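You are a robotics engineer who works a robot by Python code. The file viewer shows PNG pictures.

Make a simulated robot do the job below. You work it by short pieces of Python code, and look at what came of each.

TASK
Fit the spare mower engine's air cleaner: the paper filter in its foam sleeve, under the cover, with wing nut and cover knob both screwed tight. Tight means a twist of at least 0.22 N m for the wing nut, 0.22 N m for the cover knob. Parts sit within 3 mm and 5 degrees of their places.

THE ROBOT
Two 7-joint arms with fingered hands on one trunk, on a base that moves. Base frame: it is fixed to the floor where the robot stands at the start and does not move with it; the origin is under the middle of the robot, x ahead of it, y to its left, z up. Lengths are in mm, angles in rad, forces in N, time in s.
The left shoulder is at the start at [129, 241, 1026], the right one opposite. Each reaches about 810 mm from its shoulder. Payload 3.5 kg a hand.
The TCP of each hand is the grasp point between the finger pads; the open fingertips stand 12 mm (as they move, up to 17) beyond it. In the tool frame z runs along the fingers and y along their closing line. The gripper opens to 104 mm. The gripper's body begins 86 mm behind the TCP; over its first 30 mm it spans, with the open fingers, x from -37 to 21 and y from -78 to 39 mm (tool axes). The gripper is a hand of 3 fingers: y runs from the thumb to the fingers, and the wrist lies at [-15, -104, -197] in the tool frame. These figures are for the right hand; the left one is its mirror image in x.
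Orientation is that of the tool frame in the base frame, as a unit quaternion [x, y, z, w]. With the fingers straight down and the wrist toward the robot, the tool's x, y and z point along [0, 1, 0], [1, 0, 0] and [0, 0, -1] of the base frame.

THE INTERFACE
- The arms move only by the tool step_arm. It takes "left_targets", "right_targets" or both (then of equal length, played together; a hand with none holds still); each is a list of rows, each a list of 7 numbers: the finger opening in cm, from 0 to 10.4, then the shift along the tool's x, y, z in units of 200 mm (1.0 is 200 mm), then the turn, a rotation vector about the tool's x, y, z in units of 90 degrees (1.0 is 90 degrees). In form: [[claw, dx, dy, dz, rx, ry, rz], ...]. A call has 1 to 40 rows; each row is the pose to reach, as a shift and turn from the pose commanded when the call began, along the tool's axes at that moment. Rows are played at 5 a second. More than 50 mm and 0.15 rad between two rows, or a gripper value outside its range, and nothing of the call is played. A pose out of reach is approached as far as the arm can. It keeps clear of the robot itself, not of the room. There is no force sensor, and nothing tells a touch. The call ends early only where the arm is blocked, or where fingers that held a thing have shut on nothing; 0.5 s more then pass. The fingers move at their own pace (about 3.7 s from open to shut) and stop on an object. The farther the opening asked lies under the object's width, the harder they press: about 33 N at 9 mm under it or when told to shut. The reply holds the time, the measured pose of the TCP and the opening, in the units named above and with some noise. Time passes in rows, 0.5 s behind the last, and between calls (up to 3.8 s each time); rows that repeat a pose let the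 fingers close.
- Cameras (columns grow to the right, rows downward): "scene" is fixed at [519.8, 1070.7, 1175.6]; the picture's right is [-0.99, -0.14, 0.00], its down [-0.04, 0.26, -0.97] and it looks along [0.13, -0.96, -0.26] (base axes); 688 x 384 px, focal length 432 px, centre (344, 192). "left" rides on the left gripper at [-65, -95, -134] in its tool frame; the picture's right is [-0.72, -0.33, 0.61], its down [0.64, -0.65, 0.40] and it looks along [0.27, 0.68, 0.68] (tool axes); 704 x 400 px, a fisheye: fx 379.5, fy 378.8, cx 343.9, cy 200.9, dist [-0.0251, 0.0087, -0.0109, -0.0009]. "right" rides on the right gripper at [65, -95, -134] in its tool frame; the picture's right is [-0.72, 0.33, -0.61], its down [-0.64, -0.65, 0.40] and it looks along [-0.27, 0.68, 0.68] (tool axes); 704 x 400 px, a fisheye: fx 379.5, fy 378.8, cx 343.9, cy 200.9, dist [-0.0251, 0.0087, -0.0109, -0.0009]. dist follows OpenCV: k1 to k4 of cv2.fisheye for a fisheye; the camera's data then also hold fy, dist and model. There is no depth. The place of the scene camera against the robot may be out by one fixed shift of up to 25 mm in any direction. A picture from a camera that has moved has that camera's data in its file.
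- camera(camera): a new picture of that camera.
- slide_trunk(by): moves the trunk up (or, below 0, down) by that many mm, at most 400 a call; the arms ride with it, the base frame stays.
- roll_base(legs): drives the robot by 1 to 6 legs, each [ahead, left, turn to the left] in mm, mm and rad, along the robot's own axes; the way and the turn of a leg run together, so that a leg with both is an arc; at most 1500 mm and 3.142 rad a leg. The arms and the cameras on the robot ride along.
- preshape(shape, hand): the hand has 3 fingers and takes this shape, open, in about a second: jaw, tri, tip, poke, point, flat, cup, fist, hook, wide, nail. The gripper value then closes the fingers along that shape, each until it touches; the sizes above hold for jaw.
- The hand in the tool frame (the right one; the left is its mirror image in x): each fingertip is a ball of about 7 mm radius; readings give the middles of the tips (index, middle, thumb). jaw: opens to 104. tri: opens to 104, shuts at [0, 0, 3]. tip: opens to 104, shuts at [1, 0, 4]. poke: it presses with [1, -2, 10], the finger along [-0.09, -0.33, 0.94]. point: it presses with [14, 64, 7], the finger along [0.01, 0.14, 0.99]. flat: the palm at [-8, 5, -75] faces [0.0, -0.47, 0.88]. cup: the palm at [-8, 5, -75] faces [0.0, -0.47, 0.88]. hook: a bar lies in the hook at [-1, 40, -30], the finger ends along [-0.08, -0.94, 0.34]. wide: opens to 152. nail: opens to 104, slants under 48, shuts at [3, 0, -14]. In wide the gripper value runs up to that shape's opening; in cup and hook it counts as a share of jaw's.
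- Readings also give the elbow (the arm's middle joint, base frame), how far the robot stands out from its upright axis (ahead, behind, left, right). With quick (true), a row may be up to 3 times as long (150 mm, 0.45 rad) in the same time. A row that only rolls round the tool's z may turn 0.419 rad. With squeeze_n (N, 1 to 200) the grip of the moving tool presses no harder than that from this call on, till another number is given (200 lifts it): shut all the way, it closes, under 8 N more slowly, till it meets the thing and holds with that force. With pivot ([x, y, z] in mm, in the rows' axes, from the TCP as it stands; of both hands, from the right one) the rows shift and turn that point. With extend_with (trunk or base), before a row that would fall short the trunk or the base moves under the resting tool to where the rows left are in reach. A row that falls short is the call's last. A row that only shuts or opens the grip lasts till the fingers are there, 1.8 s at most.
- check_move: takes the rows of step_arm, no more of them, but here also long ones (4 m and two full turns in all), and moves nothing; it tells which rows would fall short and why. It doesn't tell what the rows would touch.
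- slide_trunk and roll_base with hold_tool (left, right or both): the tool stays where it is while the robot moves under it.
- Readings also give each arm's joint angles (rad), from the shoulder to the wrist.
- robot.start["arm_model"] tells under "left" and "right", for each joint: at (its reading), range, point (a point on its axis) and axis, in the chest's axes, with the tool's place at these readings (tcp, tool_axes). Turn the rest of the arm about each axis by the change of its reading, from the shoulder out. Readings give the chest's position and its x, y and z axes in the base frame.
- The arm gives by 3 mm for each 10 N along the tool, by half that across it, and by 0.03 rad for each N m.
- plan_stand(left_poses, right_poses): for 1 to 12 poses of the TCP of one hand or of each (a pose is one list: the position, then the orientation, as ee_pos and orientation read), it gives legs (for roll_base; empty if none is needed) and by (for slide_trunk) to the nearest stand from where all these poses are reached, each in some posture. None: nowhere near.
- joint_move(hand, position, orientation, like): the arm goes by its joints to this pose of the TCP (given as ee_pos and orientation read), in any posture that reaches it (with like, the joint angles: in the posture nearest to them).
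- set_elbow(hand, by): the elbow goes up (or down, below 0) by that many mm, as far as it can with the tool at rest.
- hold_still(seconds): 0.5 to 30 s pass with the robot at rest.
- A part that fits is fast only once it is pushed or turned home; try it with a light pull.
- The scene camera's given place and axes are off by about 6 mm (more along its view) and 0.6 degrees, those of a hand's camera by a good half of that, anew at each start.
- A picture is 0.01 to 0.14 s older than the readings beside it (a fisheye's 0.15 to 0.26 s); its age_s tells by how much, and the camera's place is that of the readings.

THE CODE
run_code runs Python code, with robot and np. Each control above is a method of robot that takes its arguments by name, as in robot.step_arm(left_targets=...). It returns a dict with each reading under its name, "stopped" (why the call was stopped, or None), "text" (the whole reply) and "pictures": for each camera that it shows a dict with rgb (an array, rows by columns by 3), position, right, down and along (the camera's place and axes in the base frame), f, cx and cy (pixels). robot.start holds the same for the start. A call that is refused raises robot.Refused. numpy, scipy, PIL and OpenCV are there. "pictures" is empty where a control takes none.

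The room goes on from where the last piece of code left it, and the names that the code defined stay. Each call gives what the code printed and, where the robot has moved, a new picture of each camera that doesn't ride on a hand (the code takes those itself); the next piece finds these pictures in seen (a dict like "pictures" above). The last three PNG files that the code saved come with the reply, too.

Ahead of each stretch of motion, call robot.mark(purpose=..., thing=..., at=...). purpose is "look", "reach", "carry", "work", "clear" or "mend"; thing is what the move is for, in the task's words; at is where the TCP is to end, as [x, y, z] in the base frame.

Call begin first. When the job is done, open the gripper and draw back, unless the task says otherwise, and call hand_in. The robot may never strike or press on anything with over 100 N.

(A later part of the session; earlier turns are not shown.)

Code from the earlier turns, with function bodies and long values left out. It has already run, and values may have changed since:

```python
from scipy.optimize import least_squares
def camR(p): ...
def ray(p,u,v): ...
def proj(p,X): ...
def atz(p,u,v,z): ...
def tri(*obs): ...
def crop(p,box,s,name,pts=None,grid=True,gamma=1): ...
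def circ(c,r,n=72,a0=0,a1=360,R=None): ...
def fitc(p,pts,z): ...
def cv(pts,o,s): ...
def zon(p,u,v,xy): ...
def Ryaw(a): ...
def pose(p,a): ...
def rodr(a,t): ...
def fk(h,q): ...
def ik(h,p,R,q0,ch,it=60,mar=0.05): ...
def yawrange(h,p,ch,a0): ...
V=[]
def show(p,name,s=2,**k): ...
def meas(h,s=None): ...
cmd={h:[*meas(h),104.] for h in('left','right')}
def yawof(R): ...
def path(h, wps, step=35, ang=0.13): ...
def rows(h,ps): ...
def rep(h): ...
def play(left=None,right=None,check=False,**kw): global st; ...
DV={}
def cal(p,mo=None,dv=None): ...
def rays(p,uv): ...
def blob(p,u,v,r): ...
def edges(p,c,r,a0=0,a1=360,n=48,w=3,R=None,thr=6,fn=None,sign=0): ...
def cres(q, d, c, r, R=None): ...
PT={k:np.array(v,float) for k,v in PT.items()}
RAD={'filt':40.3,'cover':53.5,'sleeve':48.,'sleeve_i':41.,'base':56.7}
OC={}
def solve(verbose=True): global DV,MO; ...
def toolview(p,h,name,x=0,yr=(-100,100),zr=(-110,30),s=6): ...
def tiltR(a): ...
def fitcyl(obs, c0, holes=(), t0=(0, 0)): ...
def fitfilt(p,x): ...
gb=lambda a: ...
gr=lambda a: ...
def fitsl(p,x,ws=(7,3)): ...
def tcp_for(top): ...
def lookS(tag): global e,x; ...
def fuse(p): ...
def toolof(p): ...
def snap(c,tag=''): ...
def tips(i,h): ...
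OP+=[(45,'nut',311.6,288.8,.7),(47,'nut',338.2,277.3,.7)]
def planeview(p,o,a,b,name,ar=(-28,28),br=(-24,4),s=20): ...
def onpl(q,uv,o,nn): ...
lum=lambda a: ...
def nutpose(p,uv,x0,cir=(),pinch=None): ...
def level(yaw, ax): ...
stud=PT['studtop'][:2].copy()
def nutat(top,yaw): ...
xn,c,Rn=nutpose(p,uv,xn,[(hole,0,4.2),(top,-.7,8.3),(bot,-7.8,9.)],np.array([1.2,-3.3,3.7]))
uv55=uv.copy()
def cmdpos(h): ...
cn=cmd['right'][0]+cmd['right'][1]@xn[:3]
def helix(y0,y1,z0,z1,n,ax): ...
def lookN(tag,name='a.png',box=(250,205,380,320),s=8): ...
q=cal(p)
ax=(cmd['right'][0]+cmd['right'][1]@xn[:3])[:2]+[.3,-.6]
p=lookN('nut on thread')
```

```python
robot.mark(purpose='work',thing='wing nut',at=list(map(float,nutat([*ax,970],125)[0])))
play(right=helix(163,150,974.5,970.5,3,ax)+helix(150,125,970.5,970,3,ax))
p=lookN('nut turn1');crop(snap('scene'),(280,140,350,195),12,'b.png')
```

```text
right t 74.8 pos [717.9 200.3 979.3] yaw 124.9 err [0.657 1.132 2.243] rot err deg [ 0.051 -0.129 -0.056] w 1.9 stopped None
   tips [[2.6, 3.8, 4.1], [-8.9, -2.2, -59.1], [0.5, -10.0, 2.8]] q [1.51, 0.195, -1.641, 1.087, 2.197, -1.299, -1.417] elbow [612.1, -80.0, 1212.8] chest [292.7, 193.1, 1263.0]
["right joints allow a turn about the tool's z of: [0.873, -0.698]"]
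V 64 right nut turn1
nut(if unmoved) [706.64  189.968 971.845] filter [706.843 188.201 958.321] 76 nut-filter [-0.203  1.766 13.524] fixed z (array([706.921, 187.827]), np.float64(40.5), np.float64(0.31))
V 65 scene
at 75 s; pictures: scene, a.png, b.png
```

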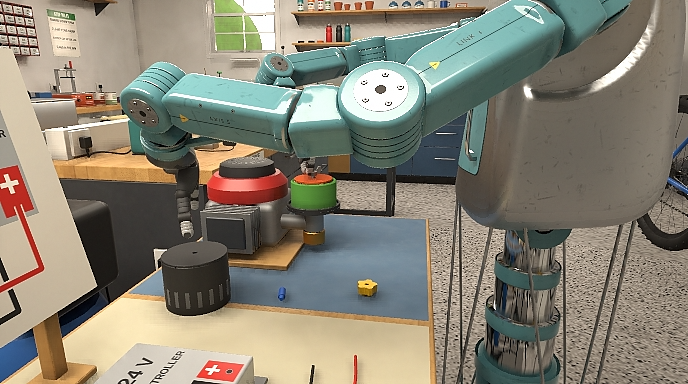

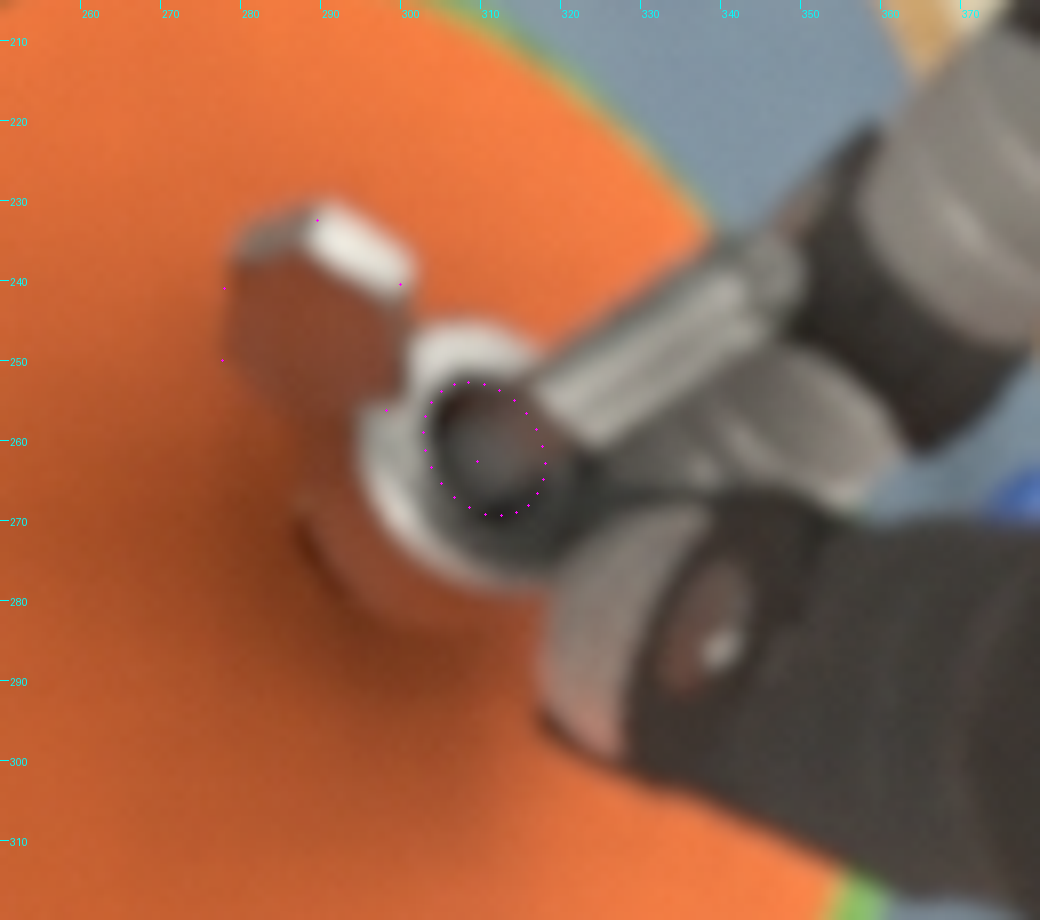

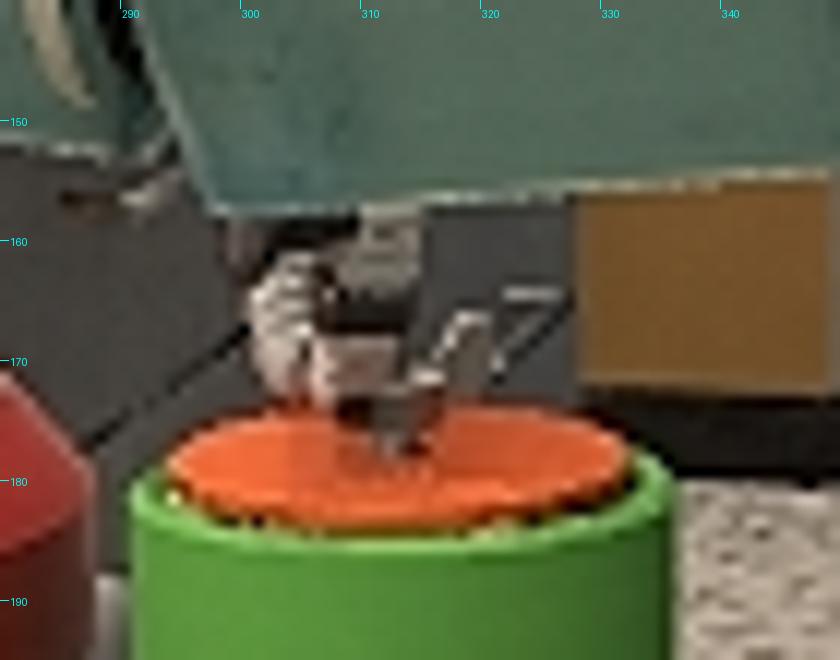

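```python
ps=helix(125,-70,970.5,969.5,23,ax)
r=play(right=ps,check=True)
if 'every row is in reach' in r['text']:
    robot.mark(purpose='work',thing='wing nut',at=list(map(float,ps[-1][0])))
    play(right=ps);p=lookN('nut turn2');crop(snap('scene'),(280,140,350,195),12,'b.png')
```

```text
23 rows: every row is in reach
right fingertips at the last pose, as now bent (base frame): [[698.0, 179.0, 972.0], [681.0, 183.0, 1034.0], [692.0, 191.0, 974.0]]
right t 79.8 pos [693.1 182.  977. ] yaw -70.2 err [-0.114  0.015  0.443] rot err deg [-0.173 -0.456 -0.054] w 0.3 stopped None
   tips [[1.9, 3.5, 4.5], [-8.9, -2.2, -59.1], [0.9, -9.9, 2.8]] q [1.571, -0.096, -1.782, 1.485, 1.225, -2.019, 2.806] elbow [607.6, 7.6, 1226.0] chest [293.1, 192.0, 1261.7]
["right joints allow a turn about the tool's z of: [0.175, -2.443]"]
V 66 right nut turn2
nut(if unmoved) [706.339 189.641 970.654] filter [705.868 191.797 957.708] 63 nut-filter [ 0.471 -2.155 12.946] fixed z (array([705.938, 192.601]), np.float64(40.33), np.float64(0.28))
V 67 scene
at 80 s; pictures: scene, a.png, b.png
```

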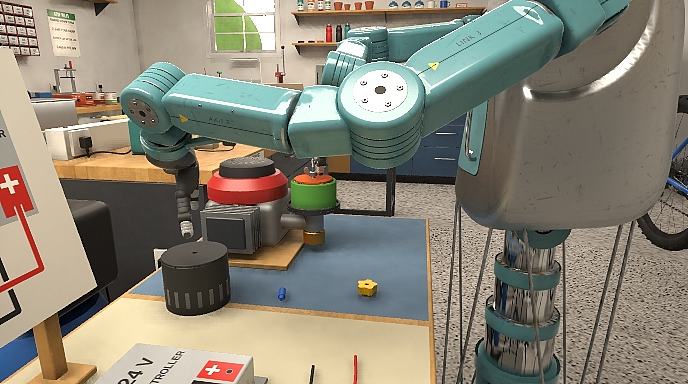

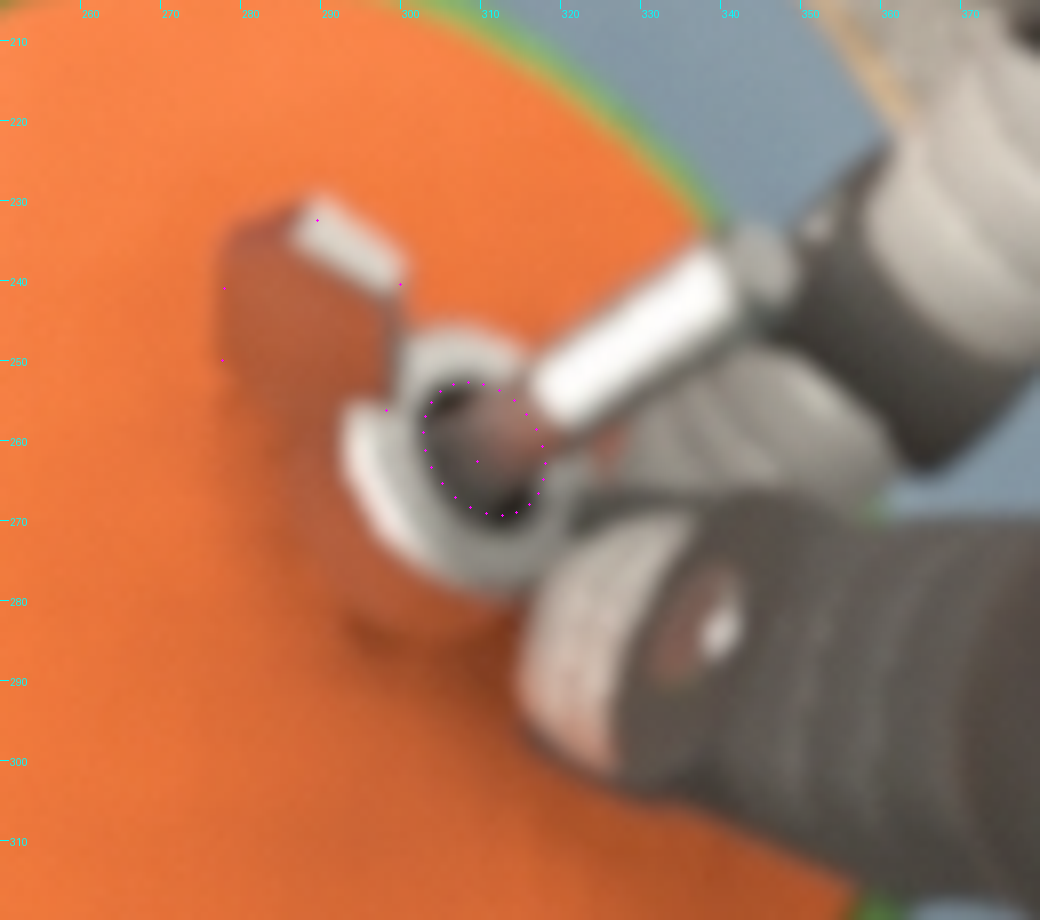

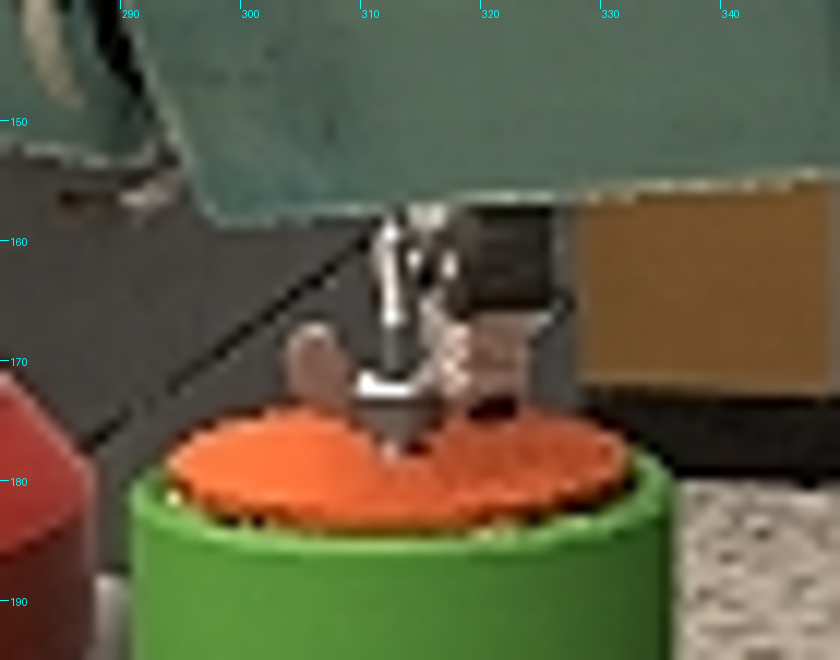

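```python
axs=np.array([706.6,189.8]);IDX=np.array([1.0,44.5,4.3])
def spin(ang,z,yaw=-20,r=17):
    R=Ryaw(yaw);a=np.radians(ang);return (np.r_[axs+r*np.array([np.cos(a),np.sin(a)]),z]-R@IDX,R,75.)
c0=cmd['right'][0]
ps=path('right',[(c0+[0,0,1.5],None,75),(None,None,75),([694,184,979],-20,75),(*spin(-40,975,r=24),10)])
r=play(right=ps+[spin(a,974) for a in range(-70,-470,-30)],check=True)
if 'every row is in reach' in r['text']:
    robot.mark(purpose='reach',thing='wing nut',at=list(map(float,ps[-1][0])))
    play(right=ps);p=snap('right','spin start');crop(p,(290,150,440,300),7,'a.png',proj(cal(p),tips(p['i'],'right')));s=snap('scene');crop(s,(280,140,350,195),12,'b.png');toolview(s,'right','c.png',yr=(-70,80),zr=(-50,30))
```

```text
25 rows: every row is in reach
right fingertips at the last pose, as now bent (base frame): [[665.0, 188.0, 974.0], [657.0, 180.0, 1037.0], [653.0, 192.0, 975.0]]
right t 82.4 pos [683.6 188.4 979. ] yaw -20.1 err [ 0.773 -0.253 -0.3  ] rot err deg [-0.216 -0.291 -0.11 ] w 76.6 stopped None
   tips [[-0.2, 45.3, 3.8], [-8.8, -3.0, -46.7], [0.2, -46.2, 3.6]] q [1.677, 0.11, -1.871, 1.916, 0.958, -1.672, 2.217] elbow [614.8, -55.4, 1258.1] chest [292.7, 191.9, 1262.0]
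["right joints allow a turn about the tool's z of: [1.222, -1.571]"]
V 68 right spin start
V 69 scene
at 82 s; pictures: scene, a.png, b.png, c.png
```

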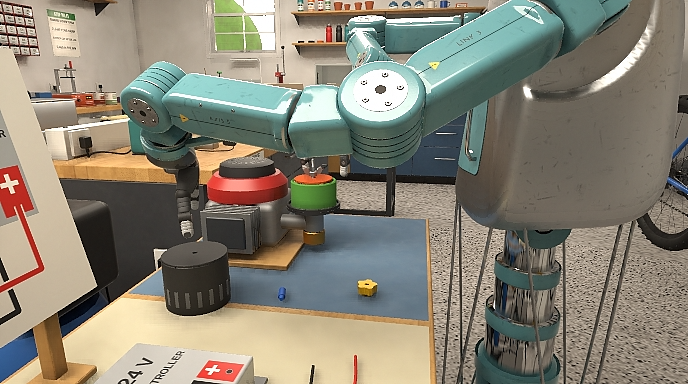

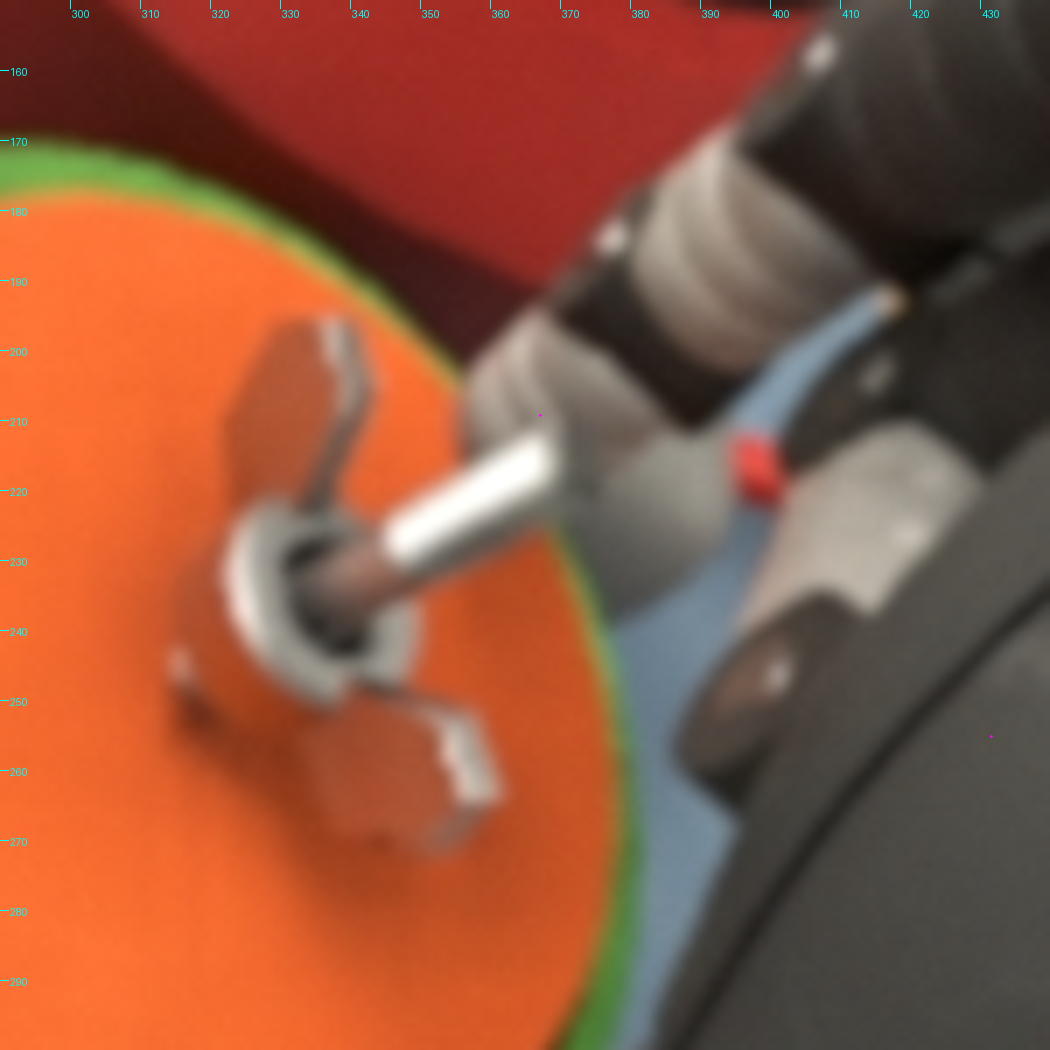

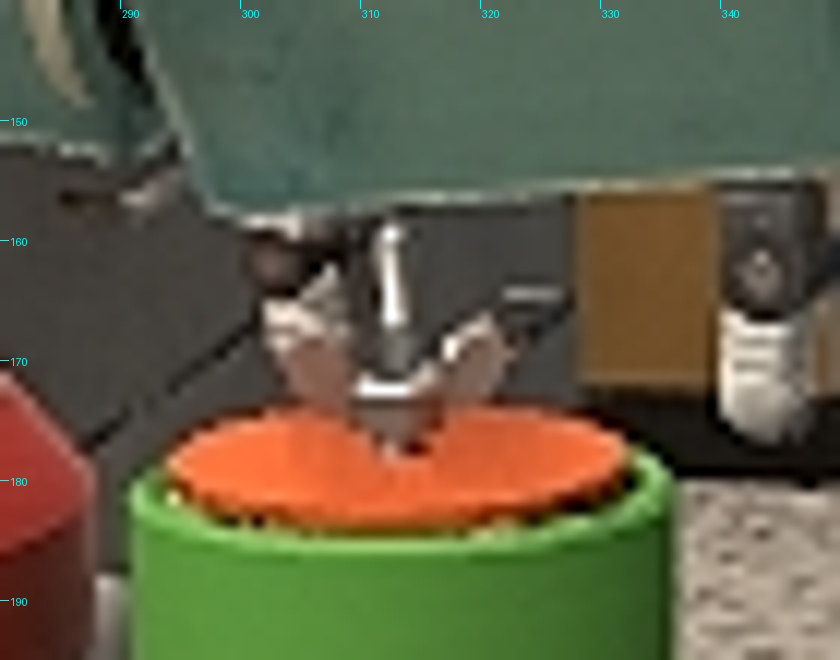

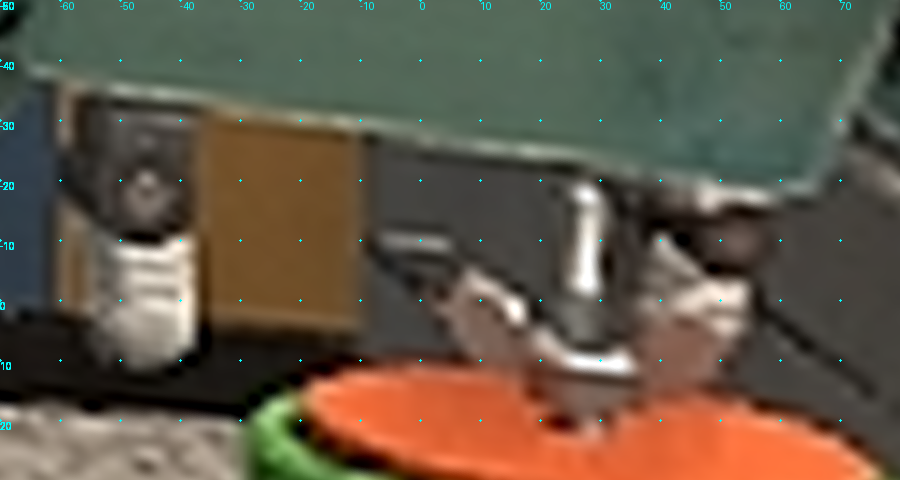

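```python
p=V[68];q=cal(p);t,R=toolof(p)
for nm,u,x in(('mid DIP',(400,247),-1),('mid PIP',(412,207),-1),('idx DIP',(376,186),8),('idx PIP',(405,159),9),('idx ball',(367.5,209),0)):
    print(nm,R.T@(onpl(q,u,t+R[:,0]*x,R[:,0])-t))
tp=atz(q,372.5,215.8,999.3);print('stud tip',tp,'tool',R.T@(tp-t))
hz=zon(q,336.3,235.3,tp[:2]);print('hole',hz)
A=atz(q,338.6,200.5,hz[2]+9.2);B=atz(q,357,258.5,hz[2]+9.2);print(A,B,(A+B)/2,np.degrees(np.arctan2(*(A-B)[1::-1])))
print(cmdpos('right'),cmd['right'][0],t)
```

```text
mid DIP [ -1.      0.231 -35.394]
mid PIP [ -1.     24.806 -35.244]
idx DIP [  8.     46.998 -11.378]
idx PIP [  9.     53.712 -31.795]
idx ball [-0.    45.125  3.253]
stud tip [703.695 190.139 999.3  ] tool [  8.13   18.951 -20.307]
hole [704.081 190.503 972.243]
[717.716 197.131 981.443] [690.24  183.844 981.443] [703.978 190.488 981.443] 25.807711636137356
[683.162 188.833 979.004] [682.827 188.653 979.3  ] [683.18  188.945 978.921]
at 82 s; pictures: scene
```

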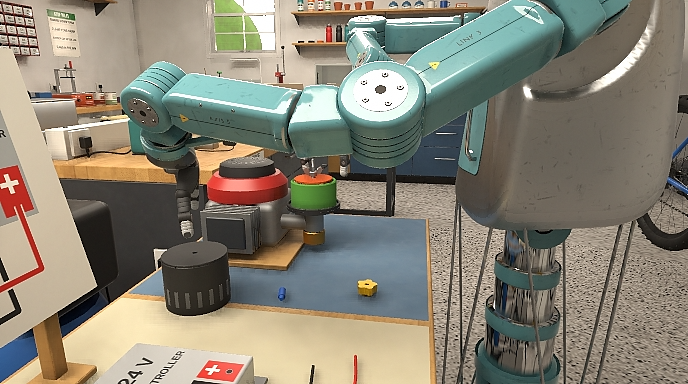

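```python
def filtedges(p,w=7):
    q=cal(p);c=PT['filt3'];ef=edges(p,c,40,n=60,w=w,fn=lambda a:a[...,0],sign=-1,thr=12)
    uc=proj(q,c)[0];dv=(ef-uc)/np.linalg.norm(ef-uc,axis=1)[:,None]
    g=lambda k:(lambda oo:p['rgb'][oo[:,1],oo[:,0]].astype(float))((ef+k*dv).astype(int).clip(0,[703,399]))
    a,b,c_=g(4),g(9),g(-3);return ef[((a[:,1]>1.1*a[:,0])|(b[:,1]>1.25*b[:,0]))&(c_[:,0]>1.6*c_[:,1])]
PT['filt3']=np.r_[stud,958.8];RAD['filt3']=39.9
for i in (55,57,58,60,62,64,66,68,43): OC[i,'filt3']=filtedges(V[i])
OP+=[(68,'studtop',372.5,215.8,.7),(66,'studtop',345.5,238,.7),(64,'studtop',347,239.5,.7),(62,'studtop',341.5,242.7,1),(60,'studtop',329.5,249,1)]
OP=[o for o in OP if not(o[0]==28 and o[1]=='studtop')]
solve();print({i:DV[i][3:].round(1) for i in DV if i>50})
```

```text
pt 4 studbase [0.959 0.264]
  pt 28 knob [-0.608  1.176]
  pt 44 cover [ 0.106 -0.658]
  pt 68 studtop [ 0.202 -1.652]
  pt 66 studtop [-1.225 -0.2  ]
  pt 64 studtop [-1.395  0.098]
  c 0 filt 48 mean 0.29 sd 0.55;  c 1 filt 48 mean 0.12 sd 0.31;  c 2 filt 37 mean -0.02 sd 0.27;  c 5 filt 47 mean -0.08 sd 0.42;  c 1 cover 47 mean 0.33 sd 0.74;  c 3 cover 42 mean 0.03 sd 0.43;  c 4 cover 47 mean -0.05 sd 0.48;  c 0 sleeve_i 30 mean 0.01 sd 0.26;  c 1 sleeve_i 30 mean 0.02 sd 0.22;  c 3 sleeve_i 30 mean 0.09 sd 0.41;  c 5 sleeve_i 27 mean -0.55 sd 0.48;  c 9 filt2 47 mean 0.30 sd 0.69;  c 11 filt2 33 mean -0.05 sd 0.68;  c 28 sleeve_i 33 mean 0.06 sd 0.41;  c 44 cover 48 mean -0.00 sd 0.59;  c 55 filt3 51 mean -0.19 sd 0.33;  c 57 filt3 47 mean 0.06 sd 0.46;  c 58 filt3 47 mean 0.12 sd 0.47;  c 60 filt3 49 mean -0.09 sd 0.61;  c 62 filt3 49 mean 0.05 sd 0.68;  c 64 filt3 48 mean 0.24 sd 0.75;  c 66 filt3 46 mean 0.08 sd 0.77;  c 68 filt3 39 mean 0.13 sd 0.68;  c 43 filt3 12 mean -0.25 sd 0.27;  tip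 5 [0.218 2.53 ]
  tip 5 [-2.209  0.646]
  tip 9 [ 0.194 -0.642]
  tip 9 [-0.137 -0.645]
  tip 12 [-0.23   0.693]
  tip 12 [ 0.187 -0.096]
  tip 8 [-0.796 -1.519]
  tip 8 [-1.516  2.294]
  tip 11 [-0.181  1.555]
  tip 11 [ 0.91  -0.024]
  tip 18 [ 0.305 -0.543]
  tip 18 [ 0.442 -0.413]
  tip 28 [-0.736 -0.255]
  tip 28 [ 0.009 -0.934]
  tip 29 [ 0.093 -1.053]
  tip 47 [-1.893 -0.12 ]
  tip 47 [1.543 1.598]

scene [0.004 0.18  0.15 ] [-2.686  6.859 17.67 ] +- [1.741 2.212 2.049]
left [-0.125  0.206  0.271] [-1.878  1.257 -0.427] +- [0.633 0.783 0.904]
right [-0.161 -0.341  0.194] [-3.871  0.395 -2.123] +- [0.512 0.507 0.619]
filt [555.1 268.1 859.1] +- [0.4 0.4 0.6]
knob [576.2 380.2 820. ] +- [0.4 0.6 0.7]
studbase [706.9 190.3 912.6] +- [0.3 0.4 0.8]
studtop [706.9 190.3 998.9] +- [0.3 0.3 0.6]
nut [712.1 -17.2 808. ] +- [0.4 0.5 0.8]
woodA [737.3 307.8 810.9] +- [0.9 0.9 1.2]
woodB [729.3  70.2 809.7] +- [1.6 1.2 2.3]
cover [855.  436.9 885.7] +- [0.7 0.6 0.9]
sleeve [559.8 582.1 854.2] +- [0.5 0.6 0.7]
base [706.9 190.3 909. ] +- [  0.5   0.5 300. ]
matc [475.3 452.4 799.9] +- [0.7 0.9 0.9]
filt2 [620.1 223.5 859.1] +- [0.5 0.6 0.6]
wingA [696.6 -20.1 817.2] +- [0.7 0.7 1.2]
wingB [726.5 -15.  817.3] +- [0.7 0.7 1.2]
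filt3 [706.3 189.9 957.1] +- [0.2 0.2 0.6]
{'filt': np.float64(39.86), 'cover': np.float64(51.5), 'sleeve': np.float64(47.22), 'sleeve_i': np.float64(40.16), 'base': np.float64(56.7), 'filt2': np.float64(39.85), 'filt3': np.float64(40.78)}
{55: array([-0.2, -0.3, -0.4]), 57: array([-0.1, -0.8,  0.2]), 58: array([-0.2,  0.3,  0.1]), 60: array([ 0.7,  0.1, -0.2]), 62: array([ 0.2, -0.5,  0.1]), 64: array([0.1, 0.2, 0.5]), 66: array([ 0.1, -0.1,  0.1]), 68: array([-0.3, -0.9,  0. ])}
at 82 s; pictures: none, as the robot has not moved
```

```python
stud=PT['studtop'][:2].copy();ZT=PT['studtop'][2]
q=cal(V[68],dv={});t,R=toolof(V[68]);tp=atz(q,372.5,215.8,ZT);print(tp,tp-t+cmd['right'][0],zon(q,336.3,235.3,tp[:2]))
axs=np.array([706.0,190.0]);IDX=np.array([0.2,45.3,3.8])
def lookW(tag):
    p=snap('right',tag);crop(p,(290,150,440,300),7,'a.png');s=snap('scene');crop(s,(280,140,350,195),12,'b.png');return p
angs=list(range(-65,-441,-25))
ps=[spin(a,975-.8*i/len(angs),r=17.5) for i,a in enumerate(angs)]
robot.mark(purpose='work',thing='wing nut',at=list(map(float,ps[-1][0])))
play(right=ps);p=lookW('spin1');print(angs[-1])
```

```text
[704.876 189.815 998.877] [704.523 189.523 999.256] [705.256 190.172 971.575]
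right t 86.1 pos [668.9 187.4 977.8] yaw -20.0 err [ 2.498 -0.671 -0.25 ] rot err deg [-0.15  -0.385 -0.044] w 78.3 stopped None
   tips [[-1.3, 47.7, 4.1], [-8.8, -3.0, -46.7], [0.2, -46.2, 3.6]] q [1.66, 0.112, -1.868, 1.967, 0.946, -1.709, 2.257] elbow [619.0, -55.3, 1250.4] chest [293.0, 192.0, 1262.1]
["right joints allow a turn about the tool's z of: [1.047, -1.571]"]
V 70 right spin1
V 71 scene 
-440
at 87 s; pictures: scene, a.png, b.png
```

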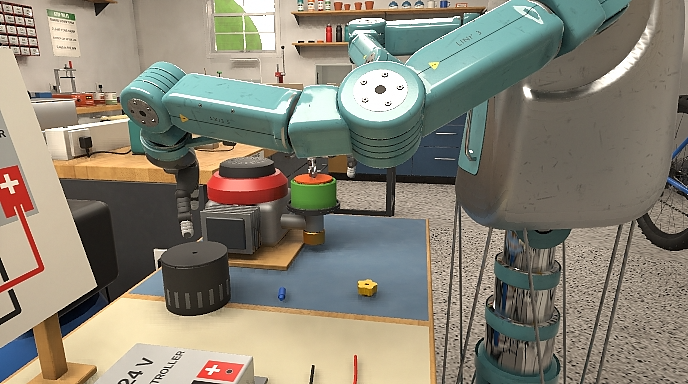

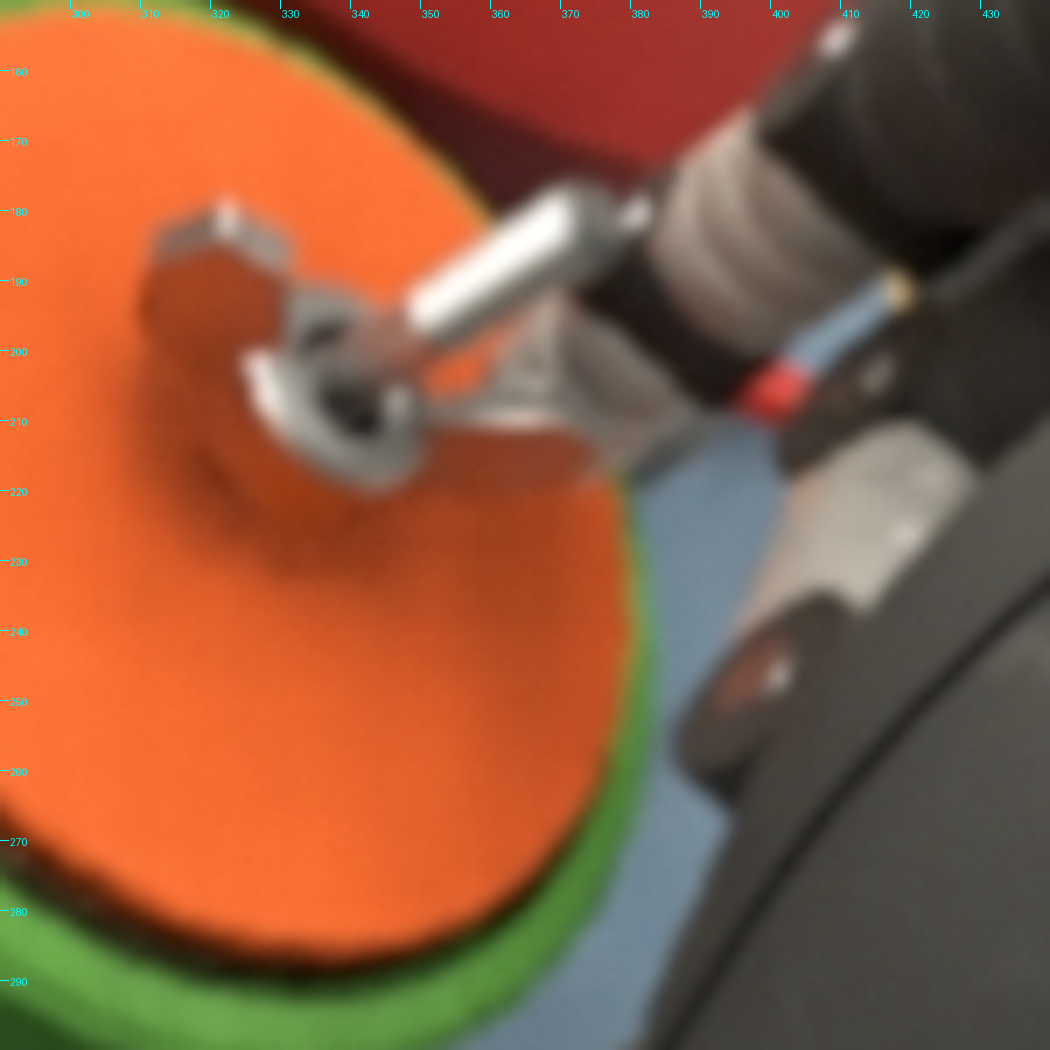

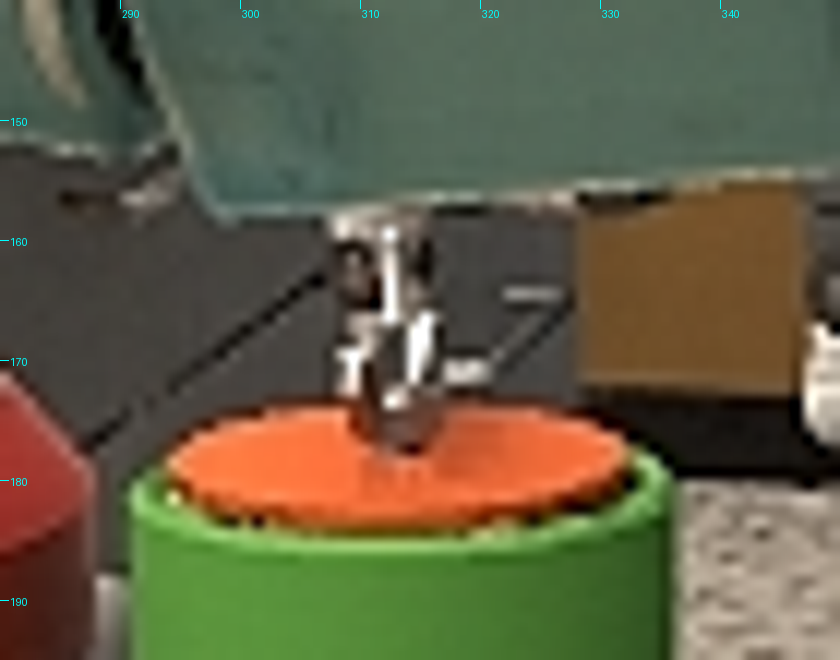

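```python
def nutinfo(p,tip,hole,wing):
    q=cal(p,dv={});t,R=toolof(p);tp=atz(q,*tip,ZT);hz=zon(q,*hole,tp[:2]);A=atz(q,*wing,hz[2]+9.2)
    ix=t+R@np.array(p['st']['right_fingertips'][0]);print('tip',tp,'hole',hz,'wing ang',np.degrees(np.arctan2(*(A-hz)[1::-1])).round(1),np.linalg.norm((A-hz)[:2]).round(1),'index ang',np.degrees(np.arctan2(*(ix-hz)[1::-1])).round(1),np.linalg.norm((ix-hz)[:2]).round(1),(ix-hz)[2].round(1))
nutinfo(V[64],(347,239.5),(310.7,261),(295,235.5))
nutinfo(V[66],(345.5,238),(309.3,261.2),(293.8,235.3))
nutinfo(V[68],(372.5,215.8),(336.3,235.3),(338.6,200.5))
nutinfo(V[70],(374.3,181.8),(338.3,204),(326.5,184.5))
print(toolof(V[70])[0]-cmd['right'][0],cmdpos('right')-cmd['right'][0])
crop(V[70],(300,165,390,240),12,'a.png',gamma=.7);crop(V[68],(300,190,390,275),12,'b.png',gamma=.7)
```

```text
tip [706.779 191.129 998.877] hole [705.828 190.954 971.229] wing ang -141.8 14.9 index ang 56.9 13.0 3.9
tip [706.567 190.019 998.877] hole [707.268 189.975 970.957] wing ang 22.2 14.7 index ang -136.9 14.8 2.5
tip [704.876 189.815 998.877] hole [705.256 190.172 971.575] wing ang 25.7 15.3 index ang -39.7 26.5 3.7
tip [707.794 189.491 998.877] hole [708.277 190.043 970.764] wing ang 86.8 14.4 index ang -78.2 20.1 2.5
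[ 1.621 -0.152 -0.85 ] [-0.533  0.921 -0.154]
at 87 s; pictures: scene, a.png, b.png
```

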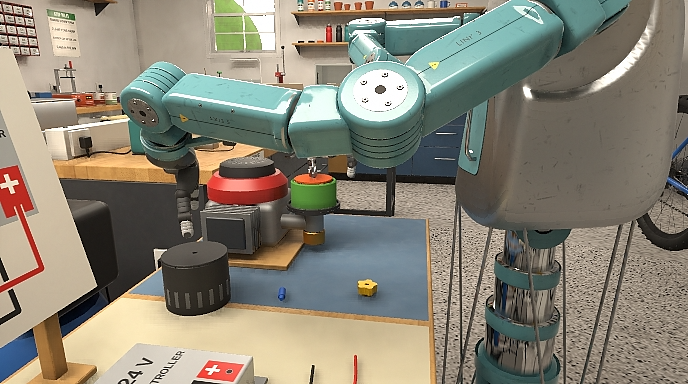

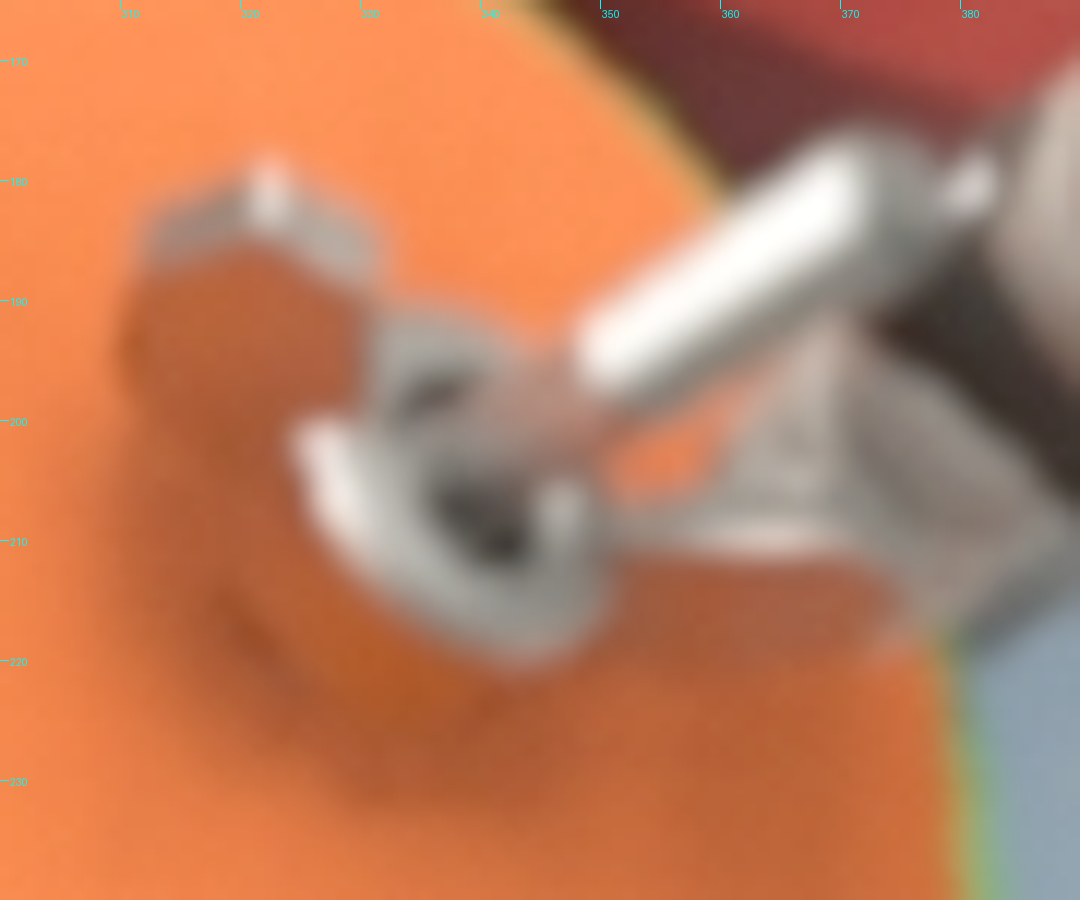

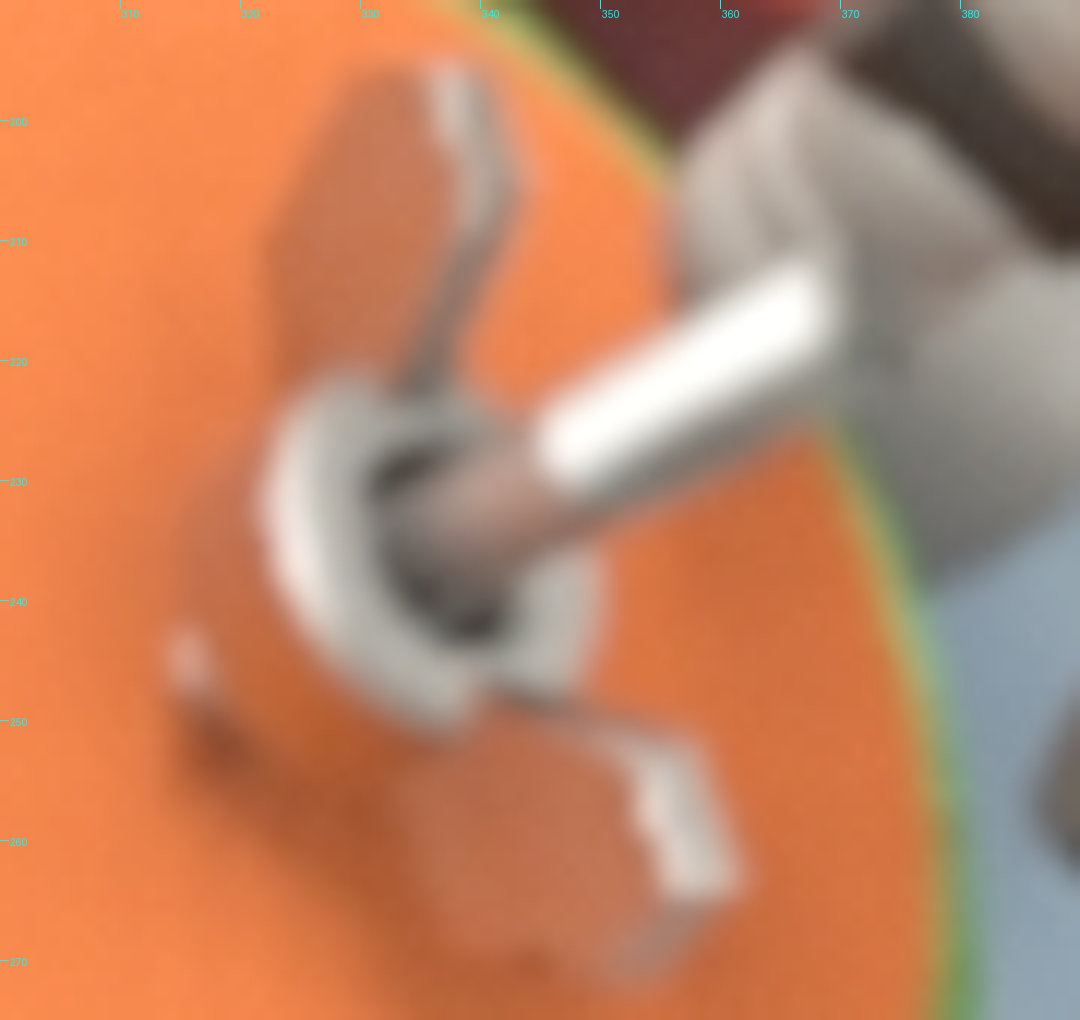

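```python
axs=np.array([706.2,190.0])
angs=list(np.linspace(-440,-800,16)[1:])
ps=[spin(a,974.6-1.0*i/len(angs),r=16.2) for i,a in enumerate(angs)]
play(right=ps);p=lookW('spin2');crop(p,(300,165,390,240),12,'c.png',gamma=.7)
```

```text
right t 90.1 pos [667.6 188.9 979.1] yaw -20.0 err [ 1.223 -0.452  1.633] rot err deg [-0.15  -0.385 -0.044] w 76.7 stopped None
   tips [[-0.4, 47.8, 3.2], [-8.8, -3.0, -46.7], [0.2, -46.2, 3.6]] q [1.674, 0.105, -1.869, 1.965, 0.96, -1.707, 2.262] elbow [618.2, -54.6, 1256.2] chest [293.2, 192.0, 1261.2]
["right joints allow a turn about the tool's z of: [1.047, -1.571]"]
V 72 right spin2
V 73 scene
at 91 s; pictures: scene, a.png, b.png, c.png
```

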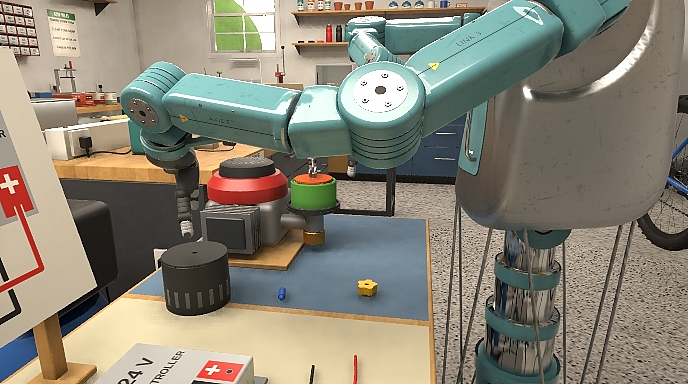

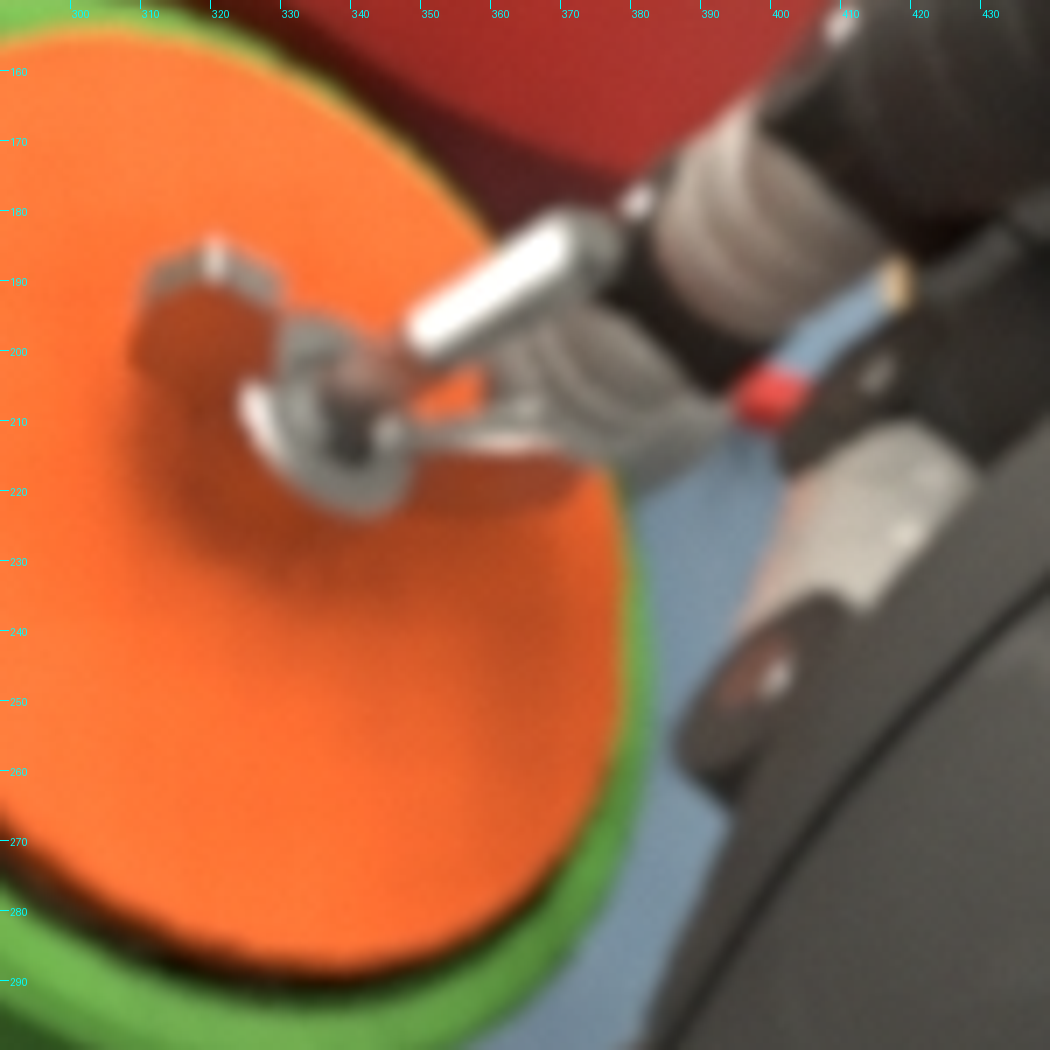

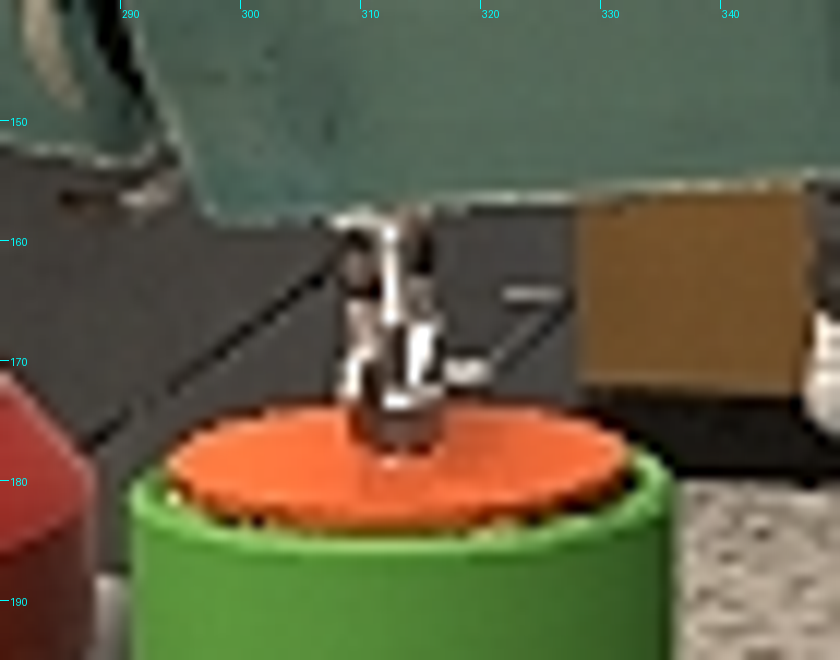

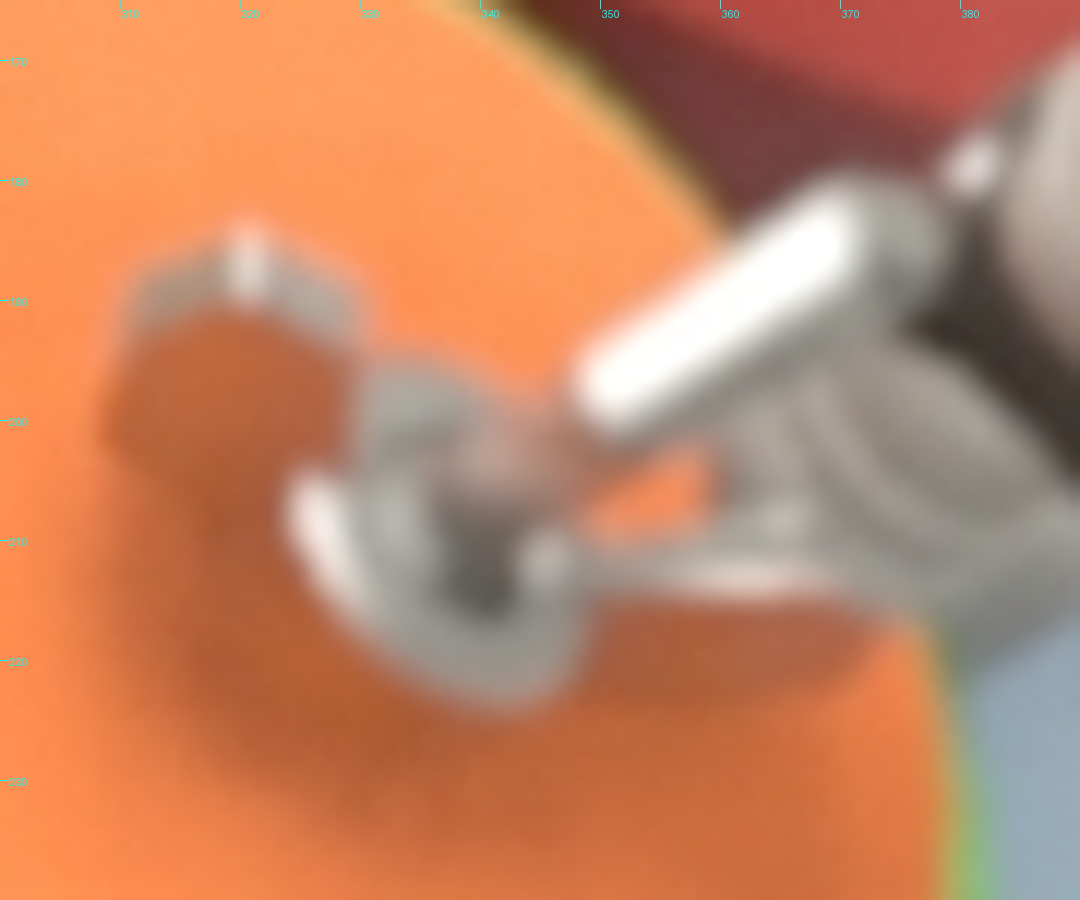

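```python
nutinfo(V[72],(374,185.2),(336.9,208.3),(324.8,188.7))
angs=list(np.linspace(-800,-1160,16)[1:])
ps=[spin(a,973.2-1.0*i/len(angs),r=16.2) for i,a in enumerate(angs)]
play(right=ps);p=lookW('spin3');crop(p,(300,165,390,240),12,'c.png',gamma=.7)
```

```text
tip [707.632 188.773 998.877] hole [707.969 189.149 969.153] wing ang 85.7 14.7 index ang -75.0 17.4 7.4
right t 94.0 pos [669.2 191.2 975.7] yaw -20.0 err [ 2.823  1.848 -0.367] rot err deg [-0.084 -0.479 -0.044] w 75.6 stopped None
   tips [[-0.4, 47.8, 3.2], [-8.8, -3.0, -46.7], [0.2, -46.2, 3.6]] q [1.649, 0.098, -1.871, 1.95, 0.939, -1.709, 2.258] elbow [616.0, -52.1, 1252.1] chest [293.6, 192.5, 1263.3]
["right joints allow a turn about the tool's z of: [1.047, -1.571]"]
V 74 right spin3
V 75 scene
at 94 s; pictures: scene, a.png, b.png, c.png
```

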